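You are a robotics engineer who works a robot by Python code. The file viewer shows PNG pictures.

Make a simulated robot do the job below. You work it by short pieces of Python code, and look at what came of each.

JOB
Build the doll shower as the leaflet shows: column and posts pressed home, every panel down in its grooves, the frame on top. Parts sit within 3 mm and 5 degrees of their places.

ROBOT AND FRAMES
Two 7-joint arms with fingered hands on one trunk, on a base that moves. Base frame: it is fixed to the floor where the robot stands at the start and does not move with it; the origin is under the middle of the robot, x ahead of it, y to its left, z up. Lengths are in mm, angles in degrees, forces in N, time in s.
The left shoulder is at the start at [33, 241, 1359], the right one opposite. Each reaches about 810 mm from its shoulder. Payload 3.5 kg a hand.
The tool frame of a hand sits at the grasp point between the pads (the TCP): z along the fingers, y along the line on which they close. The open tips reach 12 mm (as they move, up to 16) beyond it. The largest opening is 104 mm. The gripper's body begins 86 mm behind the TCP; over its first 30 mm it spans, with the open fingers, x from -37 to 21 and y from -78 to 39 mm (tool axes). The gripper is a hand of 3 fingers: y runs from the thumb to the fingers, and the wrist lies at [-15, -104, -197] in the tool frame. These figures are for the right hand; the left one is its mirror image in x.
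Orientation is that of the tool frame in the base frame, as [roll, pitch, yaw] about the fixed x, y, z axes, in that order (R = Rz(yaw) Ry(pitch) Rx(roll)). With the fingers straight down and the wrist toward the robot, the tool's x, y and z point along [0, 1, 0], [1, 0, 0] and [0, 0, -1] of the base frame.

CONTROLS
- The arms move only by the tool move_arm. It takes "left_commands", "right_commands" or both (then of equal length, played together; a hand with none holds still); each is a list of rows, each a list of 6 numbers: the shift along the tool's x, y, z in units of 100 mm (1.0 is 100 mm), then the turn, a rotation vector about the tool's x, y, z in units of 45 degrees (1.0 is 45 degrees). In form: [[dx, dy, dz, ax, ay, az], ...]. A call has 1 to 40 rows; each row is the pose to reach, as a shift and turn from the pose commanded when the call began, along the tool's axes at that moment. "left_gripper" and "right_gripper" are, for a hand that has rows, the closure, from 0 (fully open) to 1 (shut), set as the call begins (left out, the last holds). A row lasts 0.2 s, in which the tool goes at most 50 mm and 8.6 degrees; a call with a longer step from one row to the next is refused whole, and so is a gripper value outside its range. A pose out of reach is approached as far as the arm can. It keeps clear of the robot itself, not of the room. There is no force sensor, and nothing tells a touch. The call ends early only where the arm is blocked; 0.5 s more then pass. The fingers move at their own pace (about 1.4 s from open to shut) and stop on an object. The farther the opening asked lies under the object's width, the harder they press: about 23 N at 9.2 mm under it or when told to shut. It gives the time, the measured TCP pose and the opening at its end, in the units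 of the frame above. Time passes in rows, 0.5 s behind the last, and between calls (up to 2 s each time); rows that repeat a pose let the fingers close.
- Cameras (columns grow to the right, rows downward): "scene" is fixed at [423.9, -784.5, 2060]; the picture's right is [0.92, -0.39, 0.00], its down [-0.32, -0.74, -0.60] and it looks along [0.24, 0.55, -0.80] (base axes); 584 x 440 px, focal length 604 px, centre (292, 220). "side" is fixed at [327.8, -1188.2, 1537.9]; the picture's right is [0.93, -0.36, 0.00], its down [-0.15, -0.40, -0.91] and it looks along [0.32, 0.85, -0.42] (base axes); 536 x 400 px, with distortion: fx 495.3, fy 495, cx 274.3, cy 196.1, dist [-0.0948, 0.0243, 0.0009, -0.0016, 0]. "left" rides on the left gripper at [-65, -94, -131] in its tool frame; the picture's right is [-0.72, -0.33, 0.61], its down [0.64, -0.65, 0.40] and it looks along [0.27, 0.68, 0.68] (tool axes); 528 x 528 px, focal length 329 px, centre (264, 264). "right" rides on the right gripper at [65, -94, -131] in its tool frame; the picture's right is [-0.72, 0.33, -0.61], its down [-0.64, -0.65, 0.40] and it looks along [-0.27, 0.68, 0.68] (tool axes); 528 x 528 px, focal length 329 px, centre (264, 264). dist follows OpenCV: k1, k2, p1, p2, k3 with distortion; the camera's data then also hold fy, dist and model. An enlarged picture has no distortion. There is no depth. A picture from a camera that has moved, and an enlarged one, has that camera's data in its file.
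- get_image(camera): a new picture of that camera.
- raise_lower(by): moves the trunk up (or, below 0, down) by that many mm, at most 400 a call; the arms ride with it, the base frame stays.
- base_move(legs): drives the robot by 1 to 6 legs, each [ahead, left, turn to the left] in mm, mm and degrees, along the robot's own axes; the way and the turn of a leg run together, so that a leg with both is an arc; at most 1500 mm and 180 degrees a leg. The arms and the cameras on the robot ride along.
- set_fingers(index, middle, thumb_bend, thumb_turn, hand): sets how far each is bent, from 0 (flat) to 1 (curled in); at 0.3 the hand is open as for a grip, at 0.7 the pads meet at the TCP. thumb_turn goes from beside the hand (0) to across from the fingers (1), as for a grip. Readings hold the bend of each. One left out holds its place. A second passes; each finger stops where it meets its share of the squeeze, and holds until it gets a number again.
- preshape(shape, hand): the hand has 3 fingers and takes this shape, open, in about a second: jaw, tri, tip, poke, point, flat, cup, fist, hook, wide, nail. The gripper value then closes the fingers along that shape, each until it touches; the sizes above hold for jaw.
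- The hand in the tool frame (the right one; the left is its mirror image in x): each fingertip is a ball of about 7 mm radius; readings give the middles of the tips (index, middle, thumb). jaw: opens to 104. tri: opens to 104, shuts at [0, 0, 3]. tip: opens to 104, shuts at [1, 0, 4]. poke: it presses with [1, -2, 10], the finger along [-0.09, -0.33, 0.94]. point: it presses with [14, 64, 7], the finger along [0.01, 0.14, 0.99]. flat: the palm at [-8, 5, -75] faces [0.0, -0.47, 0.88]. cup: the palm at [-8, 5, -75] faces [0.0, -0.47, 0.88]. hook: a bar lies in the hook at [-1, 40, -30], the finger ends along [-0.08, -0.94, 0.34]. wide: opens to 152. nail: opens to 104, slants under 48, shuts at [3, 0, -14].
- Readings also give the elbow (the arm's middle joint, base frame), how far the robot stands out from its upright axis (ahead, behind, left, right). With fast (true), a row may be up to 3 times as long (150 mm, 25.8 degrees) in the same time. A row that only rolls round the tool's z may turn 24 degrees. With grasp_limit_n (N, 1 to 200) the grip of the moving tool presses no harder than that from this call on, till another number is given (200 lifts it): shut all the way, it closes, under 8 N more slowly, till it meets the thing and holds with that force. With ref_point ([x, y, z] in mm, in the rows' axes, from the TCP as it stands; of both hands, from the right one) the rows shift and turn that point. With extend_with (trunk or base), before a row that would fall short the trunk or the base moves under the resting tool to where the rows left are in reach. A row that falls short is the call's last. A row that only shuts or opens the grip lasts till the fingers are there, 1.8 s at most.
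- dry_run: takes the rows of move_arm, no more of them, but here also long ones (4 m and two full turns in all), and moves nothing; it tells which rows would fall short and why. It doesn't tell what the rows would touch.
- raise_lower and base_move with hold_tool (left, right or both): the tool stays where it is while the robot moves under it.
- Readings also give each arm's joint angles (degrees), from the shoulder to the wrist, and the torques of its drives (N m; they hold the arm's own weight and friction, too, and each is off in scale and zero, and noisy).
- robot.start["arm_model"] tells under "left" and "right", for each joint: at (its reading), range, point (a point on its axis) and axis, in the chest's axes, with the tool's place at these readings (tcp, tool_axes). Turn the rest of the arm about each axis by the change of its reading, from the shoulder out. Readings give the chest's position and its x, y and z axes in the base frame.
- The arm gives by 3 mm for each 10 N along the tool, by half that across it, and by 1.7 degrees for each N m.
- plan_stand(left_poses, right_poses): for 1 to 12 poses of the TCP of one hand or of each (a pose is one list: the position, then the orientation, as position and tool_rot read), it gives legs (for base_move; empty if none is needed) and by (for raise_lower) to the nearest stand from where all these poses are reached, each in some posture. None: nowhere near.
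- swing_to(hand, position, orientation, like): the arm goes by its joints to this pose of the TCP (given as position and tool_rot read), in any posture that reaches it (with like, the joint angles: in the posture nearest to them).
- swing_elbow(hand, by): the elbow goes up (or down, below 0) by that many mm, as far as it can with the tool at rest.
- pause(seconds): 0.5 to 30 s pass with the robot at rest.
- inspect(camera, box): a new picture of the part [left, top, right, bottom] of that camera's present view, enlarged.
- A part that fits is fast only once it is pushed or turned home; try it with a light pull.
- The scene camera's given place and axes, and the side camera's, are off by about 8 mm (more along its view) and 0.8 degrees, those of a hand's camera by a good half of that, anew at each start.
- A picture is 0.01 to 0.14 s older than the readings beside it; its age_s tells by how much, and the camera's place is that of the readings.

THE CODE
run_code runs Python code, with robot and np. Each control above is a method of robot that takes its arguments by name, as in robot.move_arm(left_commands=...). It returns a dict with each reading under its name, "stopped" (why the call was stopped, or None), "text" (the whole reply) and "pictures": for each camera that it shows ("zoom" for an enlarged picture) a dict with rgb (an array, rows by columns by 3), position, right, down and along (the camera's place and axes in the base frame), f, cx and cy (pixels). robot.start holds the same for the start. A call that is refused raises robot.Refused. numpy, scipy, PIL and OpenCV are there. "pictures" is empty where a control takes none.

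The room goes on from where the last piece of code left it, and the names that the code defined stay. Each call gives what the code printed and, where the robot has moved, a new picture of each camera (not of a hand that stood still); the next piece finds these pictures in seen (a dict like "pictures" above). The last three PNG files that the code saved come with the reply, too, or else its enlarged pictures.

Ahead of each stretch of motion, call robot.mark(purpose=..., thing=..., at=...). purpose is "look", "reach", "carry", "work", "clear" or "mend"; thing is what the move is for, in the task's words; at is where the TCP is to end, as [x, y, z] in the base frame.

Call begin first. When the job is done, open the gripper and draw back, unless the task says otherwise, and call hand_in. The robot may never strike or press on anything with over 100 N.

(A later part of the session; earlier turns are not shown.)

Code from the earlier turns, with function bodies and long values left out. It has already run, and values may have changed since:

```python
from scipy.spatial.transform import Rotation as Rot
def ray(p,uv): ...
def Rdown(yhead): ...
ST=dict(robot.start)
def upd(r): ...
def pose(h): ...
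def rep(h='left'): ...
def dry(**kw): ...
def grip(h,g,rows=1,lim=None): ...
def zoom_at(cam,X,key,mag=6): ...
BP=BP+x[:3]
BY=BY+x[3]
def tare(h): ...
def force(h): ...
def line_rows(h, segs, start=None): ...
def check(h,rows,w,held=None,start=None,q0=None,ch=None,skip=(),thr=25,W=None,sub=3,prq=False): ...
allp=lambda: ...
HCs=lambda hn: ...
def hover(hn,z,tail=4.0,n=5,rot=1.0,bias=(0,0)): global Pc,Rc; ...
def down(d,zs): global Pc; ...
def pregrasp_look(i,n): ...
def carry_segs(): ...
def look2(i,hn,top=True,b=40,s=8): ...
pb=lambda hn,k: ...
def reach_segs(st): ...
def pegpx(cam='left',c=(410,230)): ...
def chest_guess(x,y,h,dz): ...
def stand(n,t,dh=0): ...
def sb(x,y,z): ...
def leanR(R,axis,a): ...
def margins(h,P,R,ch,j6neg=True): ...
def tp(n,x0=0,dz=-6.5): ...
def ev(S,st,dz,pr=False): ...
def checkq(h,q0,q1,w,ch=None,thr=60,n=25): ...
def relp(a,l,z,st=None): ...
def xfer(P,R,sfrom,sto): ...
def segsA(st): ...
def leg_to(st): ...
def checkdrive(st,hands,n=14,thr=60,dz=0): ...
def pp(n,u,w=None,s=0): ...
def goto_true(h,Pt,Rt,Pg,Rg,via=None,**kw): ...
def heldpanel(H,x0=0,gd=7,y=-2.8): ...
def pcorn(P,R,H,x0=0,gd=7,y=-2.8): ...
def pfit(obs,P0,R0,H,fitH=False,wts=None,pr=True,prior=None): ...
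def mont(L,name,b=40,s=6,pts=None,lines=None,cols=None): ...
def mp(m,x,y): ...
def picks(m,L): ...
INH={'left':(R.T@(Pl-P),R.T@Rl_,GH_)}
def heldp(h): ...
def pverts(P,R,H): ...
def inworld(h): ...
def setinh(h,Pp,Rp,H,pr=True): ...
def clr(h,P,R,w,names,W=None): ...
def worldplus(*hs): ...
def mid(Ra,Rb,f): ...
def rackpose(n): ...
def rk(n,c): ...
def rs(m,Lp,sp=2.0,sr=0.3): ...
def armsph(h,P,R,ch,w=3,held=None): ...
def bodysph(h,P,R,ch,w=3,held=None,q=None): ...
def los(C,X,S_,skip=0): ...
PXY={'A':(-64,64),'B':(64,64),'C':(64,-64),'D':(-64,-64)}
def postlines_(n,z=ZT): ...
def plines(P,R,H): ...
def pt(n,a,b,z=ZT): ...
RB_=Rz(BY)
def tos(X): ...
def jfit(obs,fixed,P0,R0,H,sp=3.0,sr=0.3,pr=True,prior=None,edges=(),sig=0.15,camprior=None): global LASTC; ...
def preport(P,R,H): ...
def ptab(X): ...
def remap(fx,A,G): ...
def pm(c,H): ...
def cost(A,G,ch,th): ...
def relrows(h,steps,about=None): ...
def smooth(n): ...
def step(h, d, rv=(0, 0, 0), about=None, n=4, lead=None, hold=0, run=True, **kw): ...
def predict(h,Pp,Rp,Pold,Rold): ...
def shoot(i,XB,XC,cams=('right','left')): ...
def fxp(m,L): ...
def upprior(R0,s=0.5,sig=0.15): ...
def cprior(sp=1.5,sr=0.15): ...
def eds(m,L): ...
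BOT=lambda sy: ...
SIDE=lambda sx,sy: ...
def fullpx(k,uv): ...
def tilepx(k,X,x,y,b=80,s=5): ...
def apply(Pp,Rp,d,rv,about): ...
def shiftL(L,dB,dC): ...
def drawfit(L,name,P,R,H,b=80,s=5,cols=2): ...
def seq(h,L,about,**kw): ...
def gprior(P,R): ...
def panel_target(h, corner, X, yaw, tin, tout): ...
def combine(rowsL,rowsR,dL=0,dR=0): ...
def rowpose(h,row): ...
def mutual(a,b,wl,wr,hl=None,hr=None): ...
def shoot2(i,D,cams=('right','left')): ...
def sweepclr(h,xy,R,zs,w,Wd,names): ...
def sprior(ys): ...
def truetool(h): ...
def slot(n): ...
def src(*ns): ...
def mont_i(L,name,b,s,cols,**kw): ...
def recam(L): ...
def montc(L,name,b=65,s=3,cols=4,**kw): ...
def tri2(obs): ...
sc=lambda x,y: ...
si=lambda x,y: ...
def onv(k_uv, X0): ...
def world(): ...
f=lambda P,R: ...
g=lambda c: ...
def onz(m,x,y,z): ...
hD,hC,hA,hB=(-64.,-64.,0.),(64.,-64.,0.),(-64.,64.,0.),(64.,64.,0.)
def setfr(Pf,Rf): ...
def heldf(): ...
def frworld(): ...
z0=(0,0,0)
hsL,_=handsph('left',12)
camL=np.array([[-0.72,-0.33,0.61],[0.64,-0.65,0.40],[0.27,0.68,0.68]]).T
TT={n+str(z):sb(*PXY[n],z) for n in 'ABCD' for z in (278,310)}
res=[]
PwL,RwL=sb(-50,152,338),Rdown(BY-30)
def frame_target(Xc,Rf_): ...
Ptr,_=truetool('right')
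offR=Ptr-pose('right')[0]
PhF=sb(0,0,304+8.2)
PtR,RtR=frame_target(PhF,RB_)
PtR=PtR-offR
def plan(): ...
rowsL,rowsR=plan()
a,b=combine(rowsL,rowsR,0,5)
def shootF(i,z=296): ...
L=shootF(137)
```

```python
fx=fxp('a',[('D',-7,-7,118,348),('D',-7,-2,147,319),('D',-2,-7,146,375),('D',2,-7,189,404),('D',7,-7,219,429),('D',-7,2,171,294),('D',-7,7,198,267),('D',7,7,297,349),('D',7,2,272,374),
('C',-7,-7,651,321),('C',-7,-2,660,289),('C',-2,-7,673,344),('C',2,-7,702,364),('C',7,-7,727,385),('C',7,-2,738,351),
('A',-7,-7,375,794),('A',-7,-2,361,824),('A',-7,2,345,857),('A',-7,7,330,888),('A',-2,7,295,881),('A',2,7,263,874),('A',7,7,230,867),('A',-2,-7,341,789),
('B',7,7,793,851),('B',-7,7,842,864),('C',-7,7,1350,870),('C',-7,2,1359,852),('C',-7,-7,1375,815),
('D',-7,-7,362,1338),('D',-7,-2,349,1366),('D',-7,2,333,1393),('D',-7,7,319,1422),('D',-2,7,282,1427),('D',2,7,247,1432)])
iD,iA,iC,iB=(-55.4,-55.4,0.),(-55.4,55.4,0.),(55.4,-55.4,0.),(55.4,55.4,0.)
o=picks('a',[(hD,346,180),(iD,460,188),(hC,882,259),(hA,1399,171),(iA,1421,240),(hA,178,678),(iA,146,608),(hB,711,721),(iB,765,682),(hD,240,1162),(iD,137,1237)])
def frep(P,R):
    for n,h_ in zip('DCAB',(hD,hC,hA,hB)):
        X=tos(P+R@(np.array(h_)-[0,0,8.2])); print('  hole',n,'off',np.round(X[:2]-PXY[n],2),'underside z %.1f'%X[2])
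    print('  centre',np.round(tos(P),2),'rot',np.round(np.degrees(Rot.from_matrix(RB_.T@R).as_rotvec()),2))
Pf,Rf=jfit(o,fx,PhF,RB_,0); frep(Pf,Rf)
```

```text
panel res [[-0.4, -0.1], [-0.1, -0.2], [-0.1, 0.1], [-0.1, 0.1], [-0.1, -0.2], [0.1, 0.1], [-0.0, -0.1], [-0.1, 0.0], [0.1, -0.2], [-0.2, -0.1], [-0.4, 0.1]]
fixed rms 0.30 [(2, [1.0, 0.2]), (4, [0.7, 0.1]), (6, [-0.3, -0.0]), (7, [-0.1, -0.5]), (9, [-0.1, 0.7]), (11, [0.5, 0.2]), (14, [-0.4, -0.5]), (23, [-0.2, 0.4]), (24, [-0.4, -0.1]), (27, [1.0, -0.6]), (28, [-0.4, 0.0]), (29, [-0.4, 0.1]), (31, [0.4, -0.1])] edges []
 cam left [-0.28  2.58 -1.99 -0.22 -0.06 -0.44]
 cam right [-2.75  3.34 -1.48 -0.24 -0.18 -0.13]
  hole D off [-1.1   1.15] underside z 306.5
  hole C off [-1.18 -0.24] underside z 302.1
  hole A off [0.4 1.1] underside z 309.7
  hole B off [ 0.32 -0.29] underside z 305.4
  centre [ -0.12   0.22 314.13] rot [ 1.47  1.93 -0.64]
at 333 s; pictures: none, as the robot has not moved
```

```python
def mF(i,Pf,Rf):
    montc([('%s%d%s'%(c,i,n),sb(*PXY[n],281)) for c,n in('rD','rC','lA','lB','lC','lD')],'/tmp/a.png',b=104,s=2.5,cols=3) if False else None
    montc([('%s%d%s'%(c,i,n),sb(*PXY[n],280)) for c,n in('rD','rC','lA','lB','lC','lD')],'/tmp/a.png',b=88,s=3,cols=3)
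    HH=dict(D=hD,C=hC,A=hA,B=hB)
    montc([('%s%d%s'%(c,i,n),Pf+Rf@(np.array(HH[n])*0.95)) for c,n in('rD','rC','rA','lA','lB','lD')],'/tmp/b.png',b=130,s=2,cols=3)
mF(137,Pf,Rf)
```

```text
at 333 s; pictures: a.png, b.png
```

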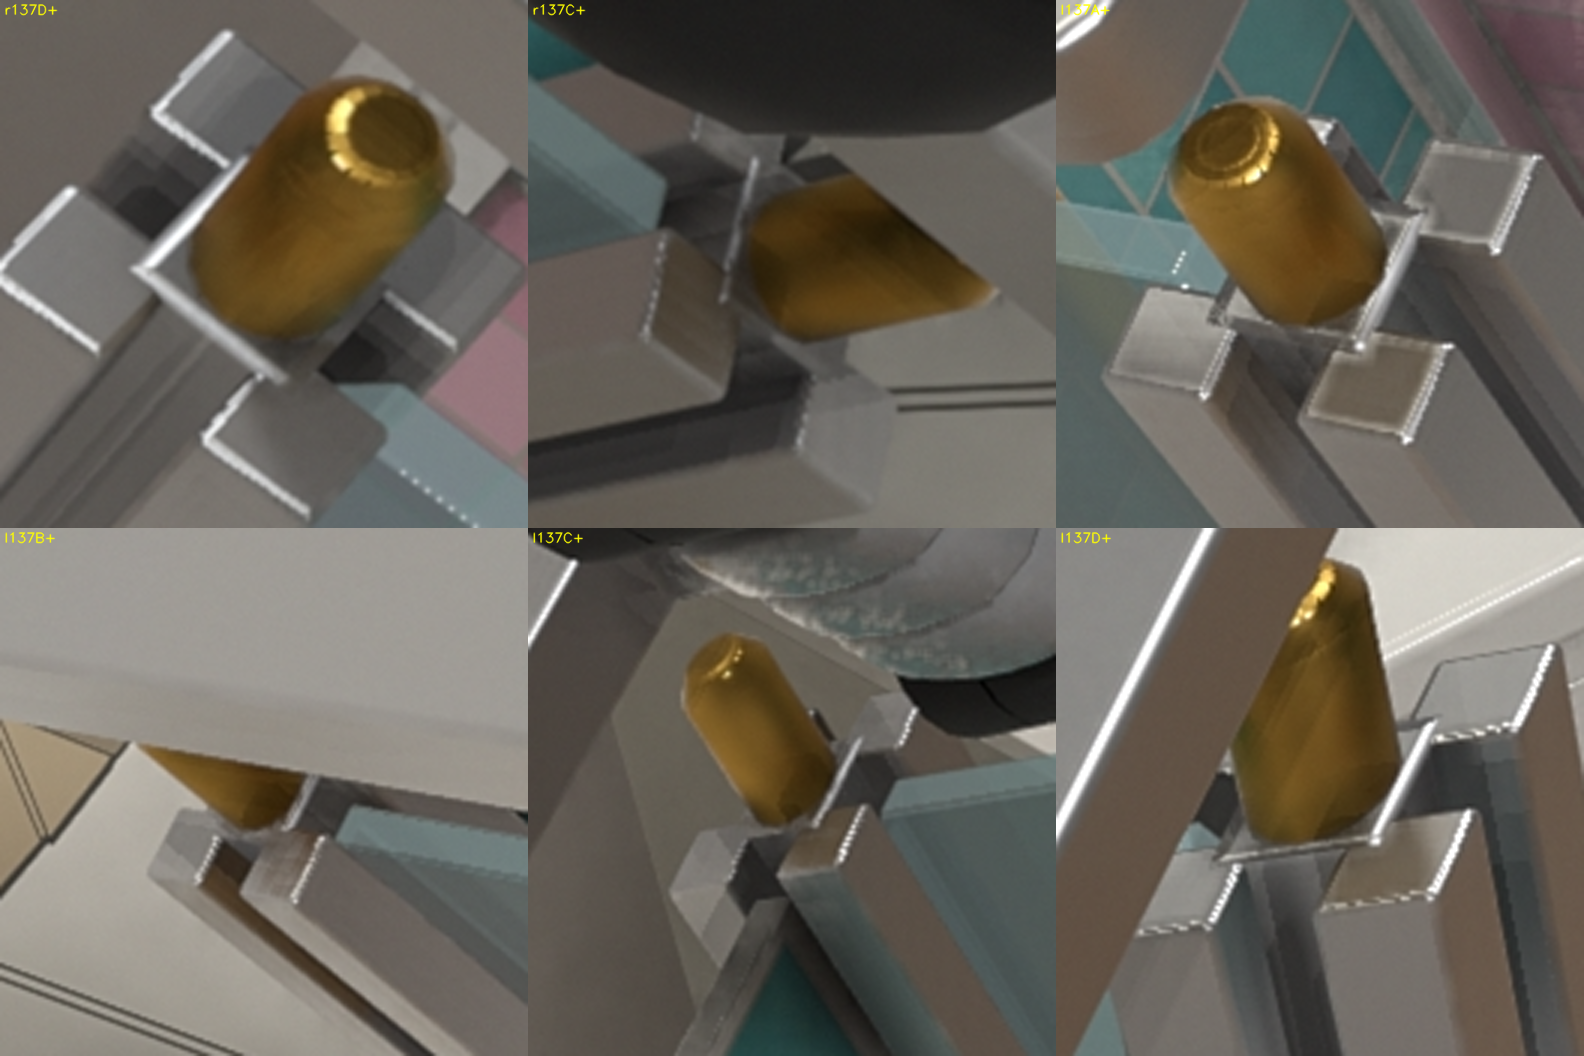

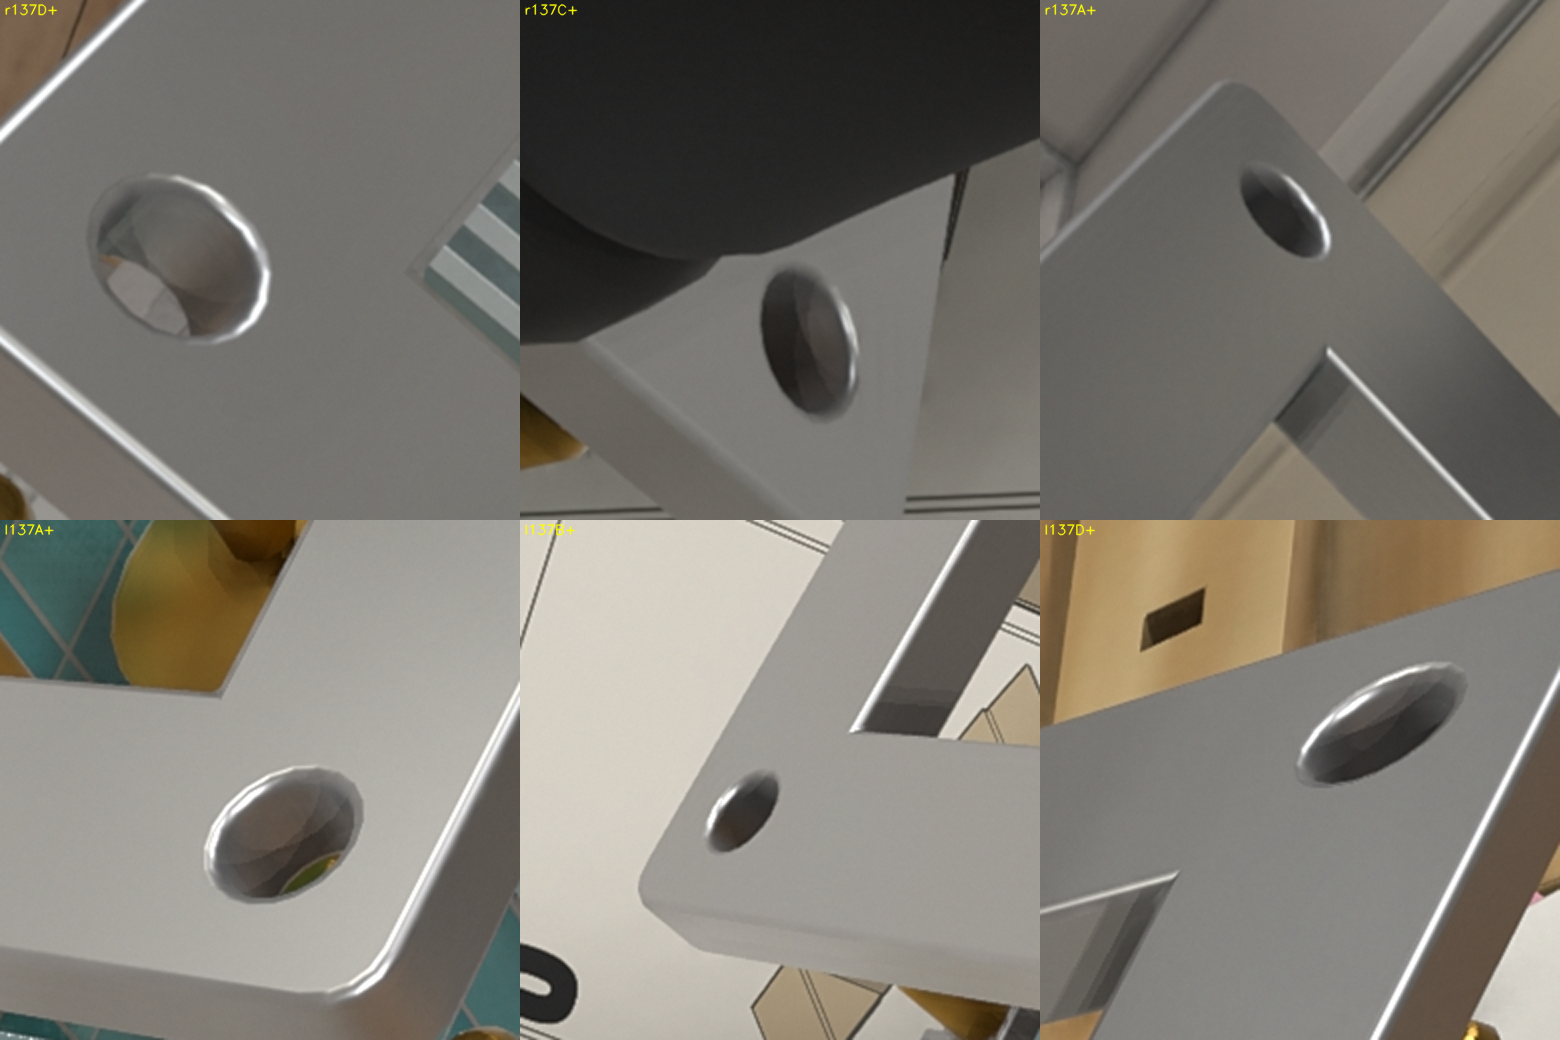

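```python
fx=fxp('a',[('D',-7,-2,73,183),('D',-2,-7,97,357),('D',2,-7,200,437),('D',7,-7,310,521),('D',-7,2,149,110),('D',-7,7,229,27),('D',7,7,526,269),('D',7,2,457,353),
('C',-7,-7,642,336),('C',-7,-2,668,228),('C',-2,-7,722,399),('C',2,-7,793,451),('C',7,-7,873,506),('C',7,-2,897,398),
('A',-7,-7,1543,154),('A',-7,-2,1499,256),('A',-7,2,1455,345),('A',-7,7,1410,445),('A',-2,7,1297,420),('A',2,7,1206,401),('A',7,7,1102,376),('A',-2,-7,1433,139),('A',7,2,1144,285),
('B',7,7,147,873),('B',2,7,199,886),('B',-2,7,242,893),('B',-7,7,297,904),('B',-7,2,328,836),('B',7,2,181,809),
('C',-7,7,840,868),('C',-7,2,868,804),('C',-7,-2,900,747),('C',7,7,668,892),('C',-2,7,779,876),
('D',-7,-7,1558,642),('D',-7,-2,1519,729),('D',-7,2,1476,808),('D',-7,7,1436,897),('D',-2,7,1319,912),('D',2,7,1212,929)])
iD,iA,iC,iB=(-55.6,-55.6,0.),(-55.6,55.6,0.),(55.6,-55.6,0.),(55.6,55.6,0.)
o=picks('b',[(hD,179,258),(iD,407,271),(hC,811,341),(hA,1285,210),(iA,1327,346),(hA,283,835),(iA,221,698),(hB,742,811),(iB,848,733),(hD,1382,724),(iD,1180,871)])
Pf,Rf=jfit(o,fx,Pf,Rf,0); frep(Pf,Rf)
for x,y in[(388,133),(1228,143),(716,654)]:
    k,uv=mp('a',x,y); C0,d=ray(LASTC[k],uv); n=k[-1]; X0=sb(*PXY[n],0); t=(X0-C0)[:2]@d[:2]/(d[:2]@d[:2]); print(k,'peg top',np.round(tos(C0+d*t),2))
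```

```text
panel res [[-0.1, -0.1], [-0.1, -0.0], [-0.0, -0.0], [-0.0, 0.1], [0.0, -0.2], [0.1, 0.0], [-0.0, -0.1], [0.0, -0.0], [0.1, -0.1], [-0.1, -0.1], [-0.2, 0.1]]
fixed rms 0.12 [] edges []
 cam left [-0.61  1.94 -1.51 -0.11 -0.02 -0.27]
 cam right [-2.88  2.76 -1.91 -0.02 -0.17 -0.11]
  hole D off [-1.06  1.14] underside z 306.5
  hole C off [-1.14  0.02] underside z 302.0
  hole A off [0.19 1.08] underside z 310.1
  hole B off [ 0.1  -0.04] underside z 305.5
  centre [ -0.18   0.32 314.21] rot [ 1.59  2.04 -0.53]
r137D peg top [-63.93 -64.   291.05]
l137A peg top [-64.03  63.96 291.03]
l137C peg top [ 63.83 -64.19 291.  ]
at 333 s; pictures: none, as the robot has not moved
```

```python
setfr(Pf,Rf); U=Pf-Rf[:,2]*8.2; d=np.array([0,0,294.6])-tos(U); rv=np.array([0.25,0,0])-np.degrees(Rot.from_matrix(RB_.T@Rf).as_rotvec()); print(d,rv)
robot.mark(purpose='carry',thing='top frame',at=[float(v) for v in np.round(sb(0,-64.5,287))])
step('right',d,rv,about=U,n=4,lead=0.8)
Pf,Rf=apply(Pf,Rf,d,rv,U); L=shootF(138,290); mF(138,Pf,Rf)
```

```text
frame in tool [-1.9 64.8 -2. ] rot [-1.08  0.89 -1.47]
[  0.48  -0.55 -11.42] [-1.34 -2.04  0.53]
t 334.4 moved [ 2.  -1.1 -9. ] tips [[3.3, 11.8, 2.9], [-10.1, 12.7, 4.0], [0.2, -15.1, 2.9]] w 11.7
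at 334 s; pictures: scene, right, side, a.png, b.png
```

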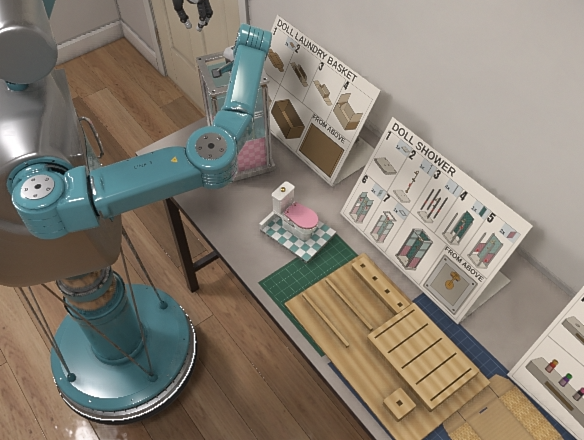

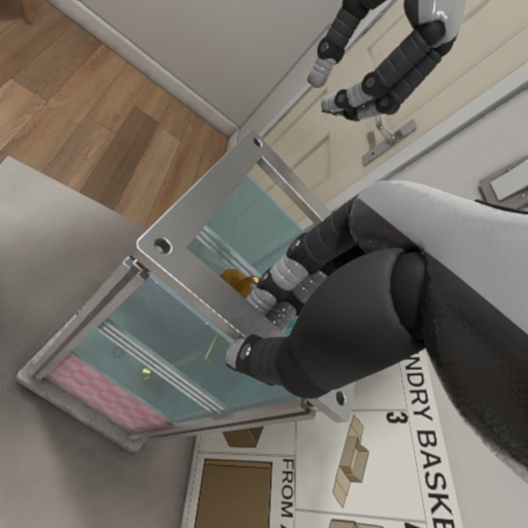

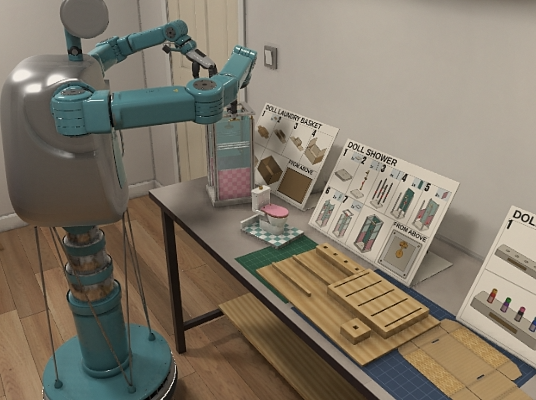

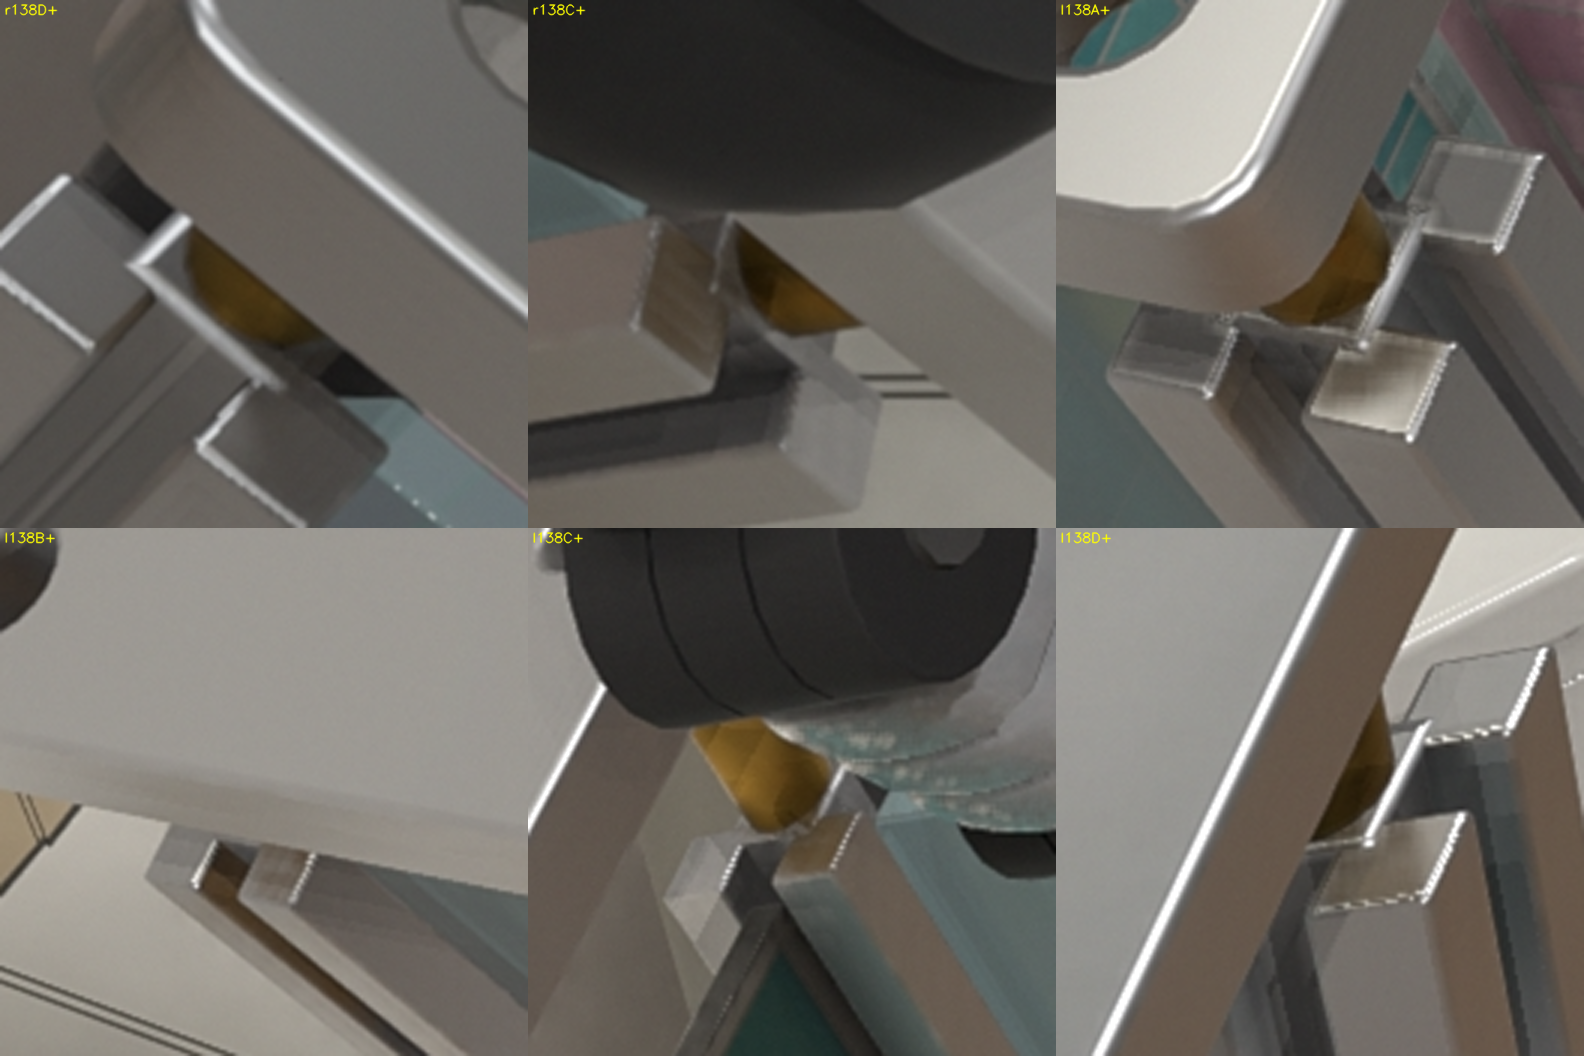

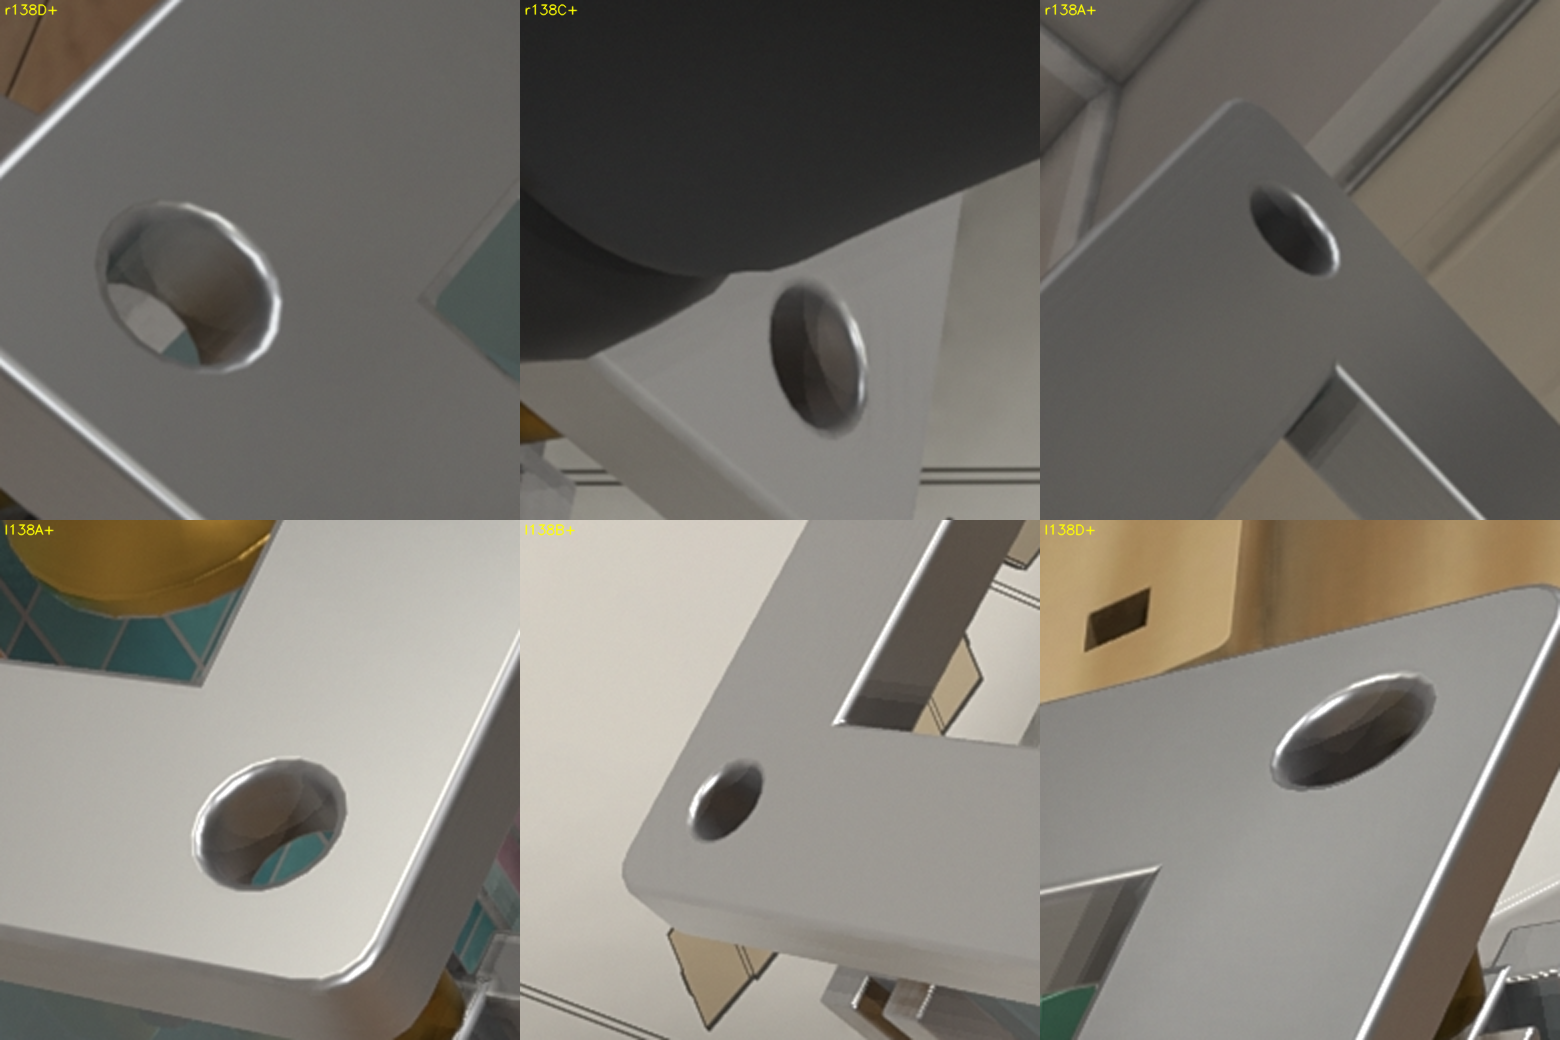

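```python
fx=fxp('a',[('D',-7,-2,66,172),('D',-2,-7,89,353),('D',2,-7,193,445),('D',7,-2,390,452),
('C',-7,-7,631,326),('C',-2,-7,711,391),('C',2,-7,780,446),('C',7,-7,859,507),('C',7,-2,884,400),
('A',-7,-7,1546,154),('A',-7,-2,1502,255),('A',-7,2,1458,344),('A',-7,7,1413,444),('A',-2,7,1300,419),('A',2,7,1210,400),('A',7,7,1105,375),('A',-2,-7,1436,138),
('B',7,7,144,876),('B',2,7,196,890),('B',-2,7,239,897),('B',-7,7,294,907),
('C',-7,7,833,872),('C',-7,2,862,809),('C',7,7,663,897),('C',-2,7,773,881),
('D',-7,-7,1550,645),('D',-7,-2,1511,732),('D',-7,2,1469,811),('D',-7,7,1428,901),('D',-2,7,1311,915)])
o=picks('b',[(hD,189,287),(iD,418,299),(hC,819,357),(hA,1295,228),(iA,1337,363),(hA,270,824),(iA,202,687),(hB,726,801),(iB,831,725),(hD,1353,731),(iD,1162,865)])
Pf,Rf=jfit(o,fx,Pf,Rf,0); frep(Pf,Rf)
```

```text
panel res [[-0.1, -0.1], [-0.0, -0.0], [0.1, -0.0], [-0.0, 0.2], [0.0, -0.2], [0.0, 0.0], [-0.0, -0.1], [0.0, -0.1], [0.2, -0.0], [-0.0, -0.0], [-0.2, 0.1]]
fixed rms 0.12 [] edges []
 cam left [-0.5   1.82 -1.25 -0.08  0.04 -0.29]
 cam right [-2.67  2.07 -1.05  0.02 -0.06 -0.03]
  hole D off [ 1.39 -0.4 ] underside z 294.2
  hole C off [ 1.39 -0.19] underside z 294.6
  hole A off [ 1.18 -0.4 ] underside z 295.4
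  hole B off [ 1.18 -0.2 ] underside z 295.8
  centre [  1.26  -0.37 303.19] rot [ 0.52 -0.2   0.09]
at 334 s; pictures: none, as the robot has not moved
```

```python
U=Pf-Rf[:,2]*8.2; tare('right')
rv=(-0.35,0.2,-0.09)
seq('right',[((-0.8,0.2,-0.5),(-0.2,0.1,-0.05)),((-1.3,0.3,-1.7),rv),((-1.3,0.3,-3.8),rv),((-1.3,0.3,-6.2),rv),((-1.3,0.3,-8.0),rv)],U); force('right')
Pf,Rf=apply(Pf,Rf,(-1.3,0.3,-8),rv,U); L=shootF(139,287); mF(139,Pf,Rf)
```

```text
t 335.8 moved [-2.   0.2 -6.3] now [ -1.2 -65.2 293.9] tips [[4.7, 13.5, 3.5], [-10.1, 12.7, 4.0], [0.2, -15.1, 2.9]]
  force on the world ~ [ 0.  -0.4  0.3] res [ 0.2 -0.1 -0.1 -0.1  0.  -0.  -0. ]
at 336 s; pictures: scene, right, side, a.png, b.png
```

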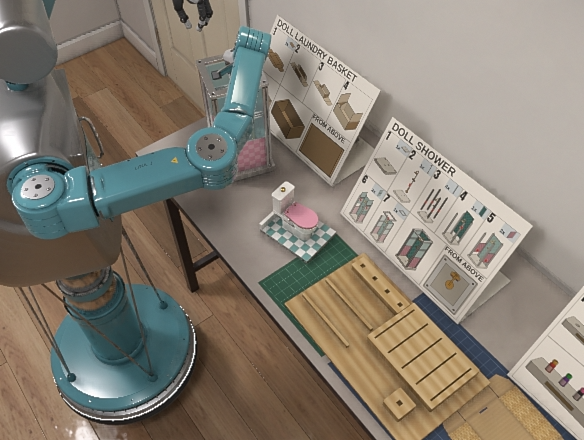

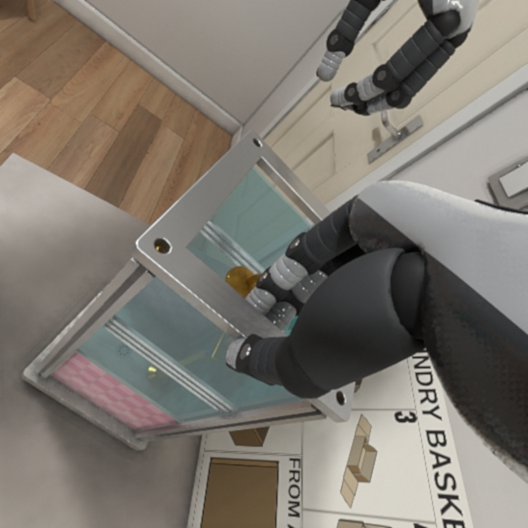

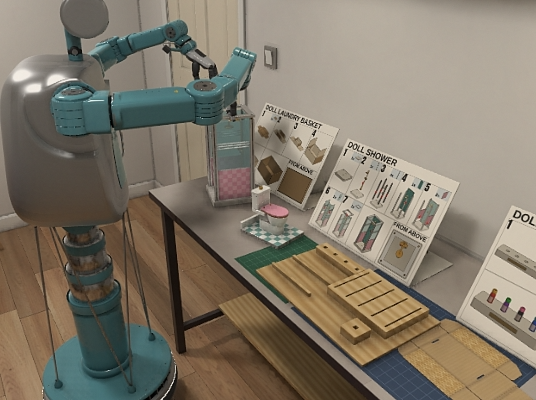

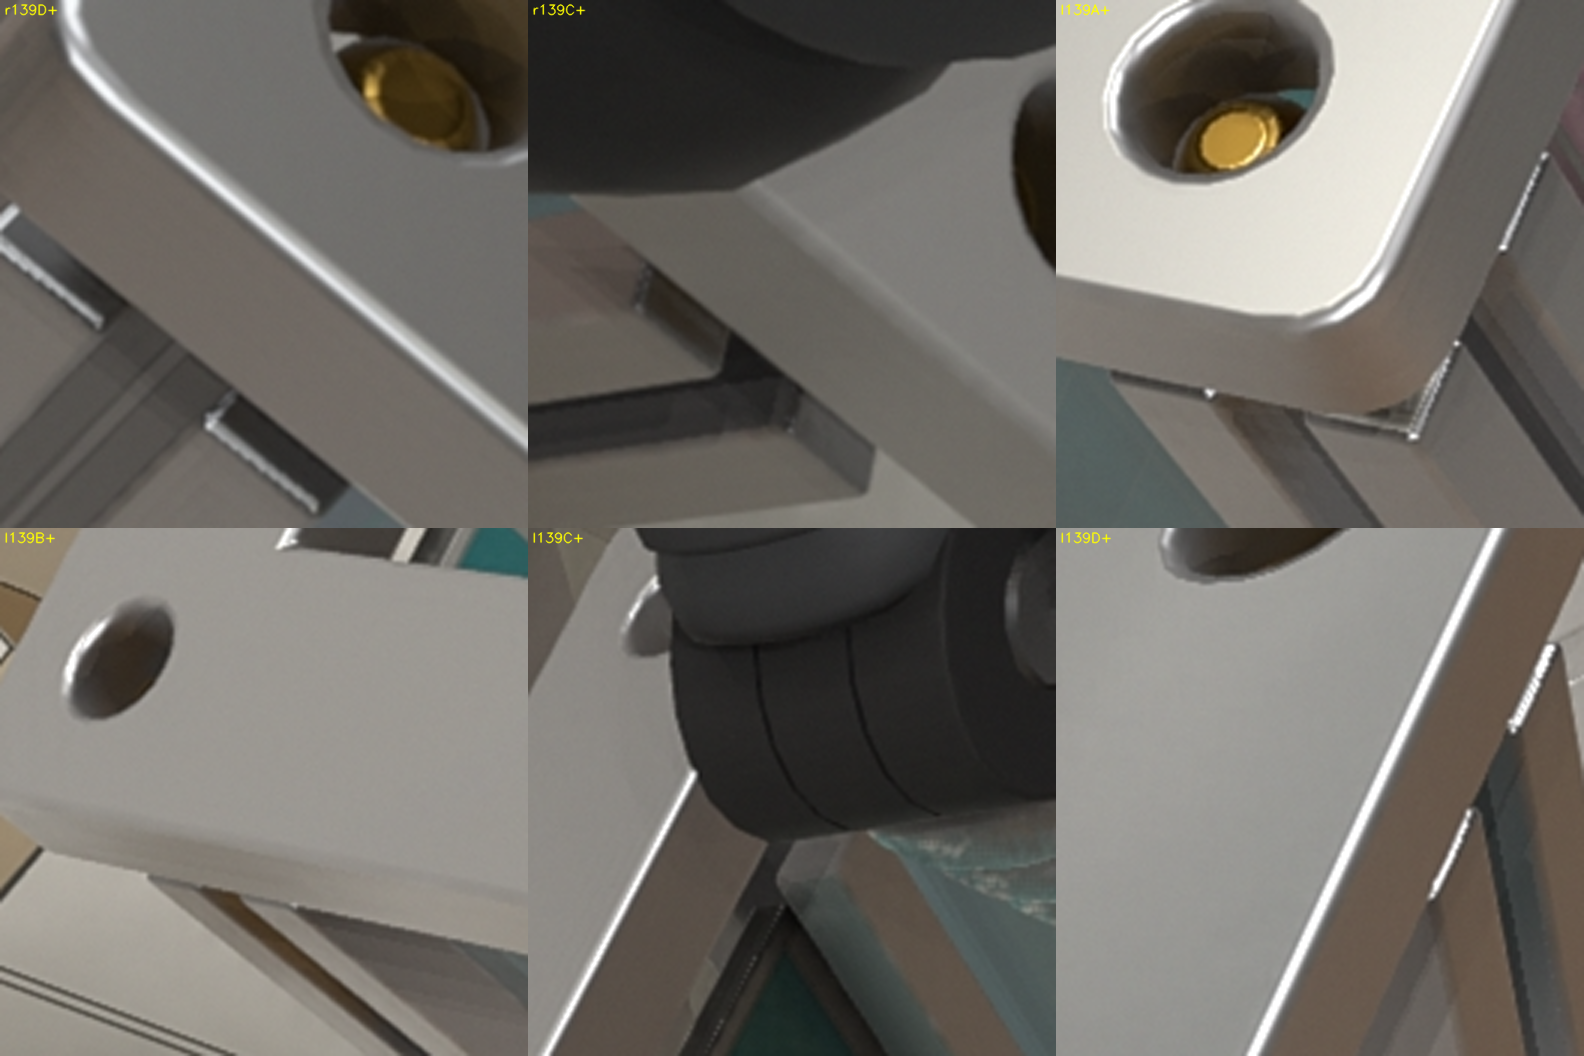

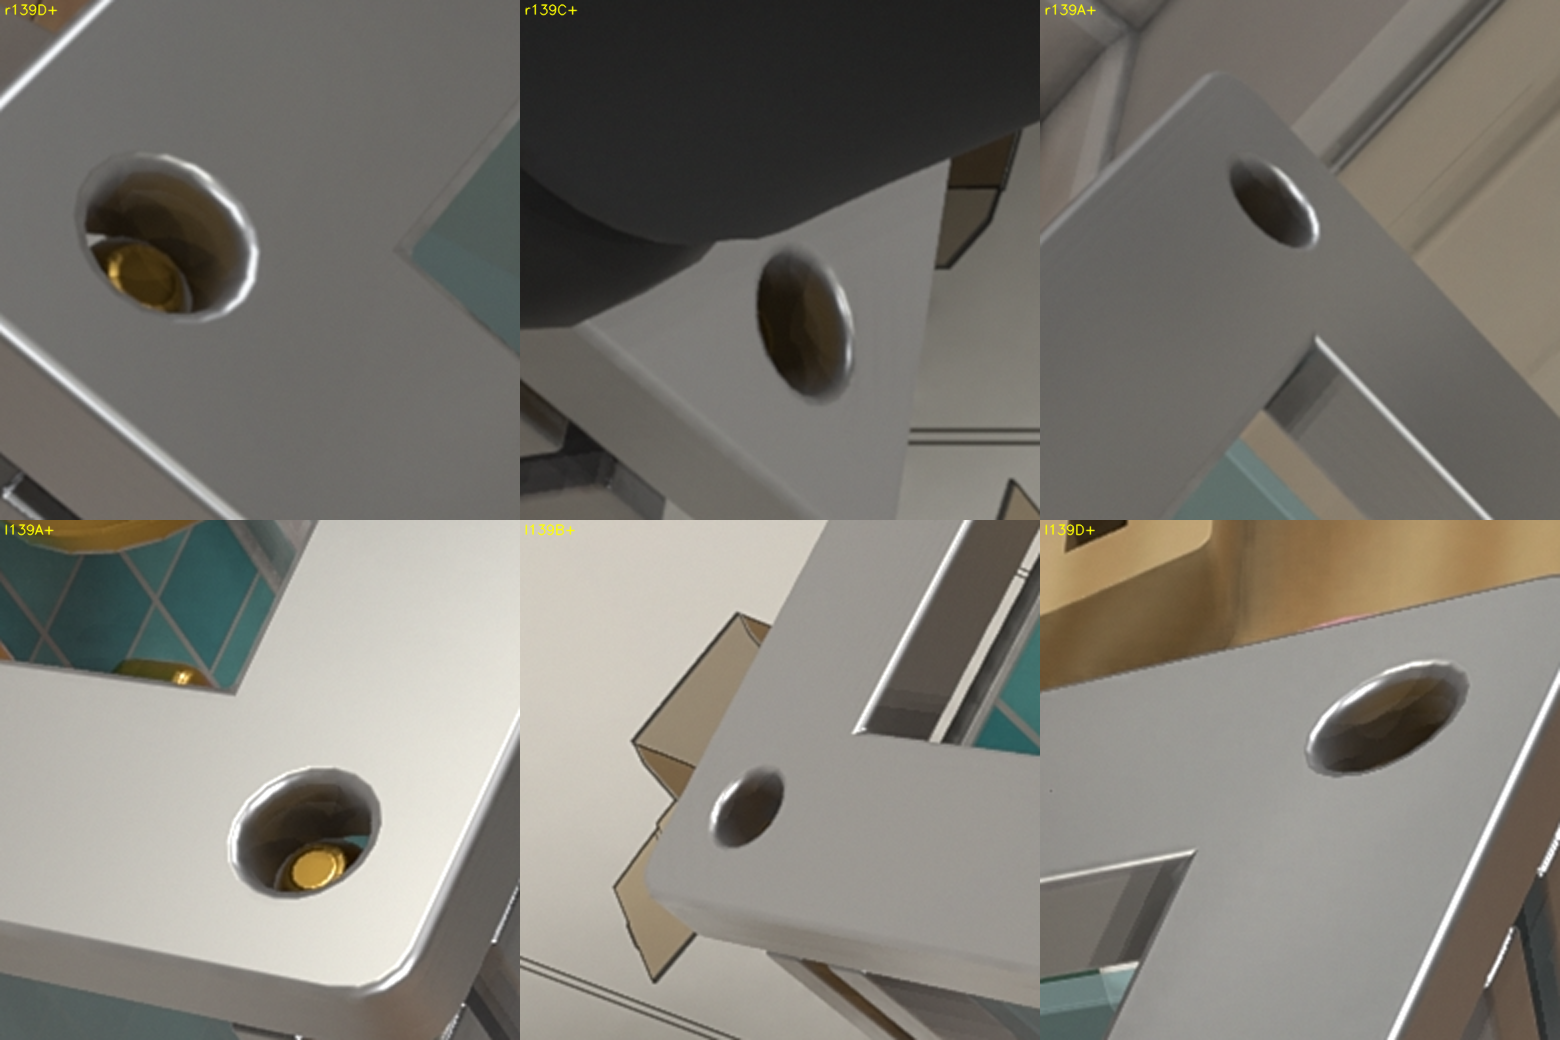

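```python
fx=fxp('a',[('D',-2,-7,102,331),('D',2,-7,203,422),('D',7,-7,318,516),('C',-7,-7,635,308),('C',-2,-7,717,372),('C',2,-7,786,430),('C',7,-7,866,491),
('A',-7,-7,1549,153),('A',-7,-2,1505,254),('A',-7,2,1461,343),('A',-7,7,1416,442),('A',-2,7,1303,417),('A',2,7,1213,398),('A',7,7,1108,373),
('B',7,7,146,876),('B',-7,7,296,907),('C',-2,7,776,880),('D',-7,-7,1557,644),('D',-7,-2,1516,732),('D',-7,2,1475,810),('D',-7,7,1434,900)])
for n,x,y in[('D',422,92),('A',1232,142)]:
    k,uv=mp('a',x,y); fx.append((k,sb(*PXY[n],291.05),uv))
o=picks('b',[(hD,167,238),(iD,395,249),(hC,806,323),(hA,1274,202),(iA,1316,335),(hA,305,832),(iA,237,695),(hB,747,808),(iB,851,734),(hD,1387,718),(iD,1197,849)])
Pf,Rf=jfit(o,fx,Pf,Rf,0,camprior=cprior(1.5,0.2)); frep(Pf,Rf)
```

```text
panel res [[0.0, -0.1], [0.0, 0.0], [0.0, -0.0], [-0.0, 0.1], [0.0, -0.2], [0.1, 0.0], [-0.1, -0.1], [0.0, -0.1], [0.2, -0.1], [-0.0, -0.0], [-0.1, 0.2]]
fixed rms 0.12 [(15, [-0.3, 0.0])] edges []
 cam left [-0.26  2.07 -1.27 -0.15  0.08 -0.3 ]
 cam right [-2.49  0.86 -1.01  0.09 -0.09  0.01]
  hole D off [-0.54 -0.52] underside z 287.2
  hole C off [-0.54 -0.26] underside z 287.4
  hole A off [-0.79 -0.52] underside z 287.0
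  hole B off [-0.79 -0.26] underside z 287.2
  centre [ -0.68  -0.38 295.39] rot [-0.1  -0.1   0.11]
at 336 s; pictures: none, as the robot has not moved
```

```python
U=Pf-Rf[:,2]*8.2; tare('right')
robot.mark(purpose='work',thing='top frame',at=[float(v) for v in np.round(sb(0,-64.5,287))])
seq('right',[((0.3,0.2,-1.5),z0),((0.55,0.35,-4.2),z0),((0.55,0.35,-6.8),z0),((0.55,0.35,-8.7),z0)],U); force('right')
Pf,Rf=sb(0,0,288),RB_; L=shootF(140,284); mF(140,Pf,Rf)
```

```text
t 336.9 moved [ 0.8  0.5 -8.8] now [ -0.4 -64.7 285.1] tips [[6.8, 13.0, 4.1], [-10.1, 12.7, 4.0], [0.2, -15.1, 2.9]]
  force on the world ~ [-1.5  0.3 -2.5] res [-0.  -0.8  0.3 -0.5  0.  -0.1 -0.1]
at 337 s; pictures: scene, right, side, a.png, b.png
```

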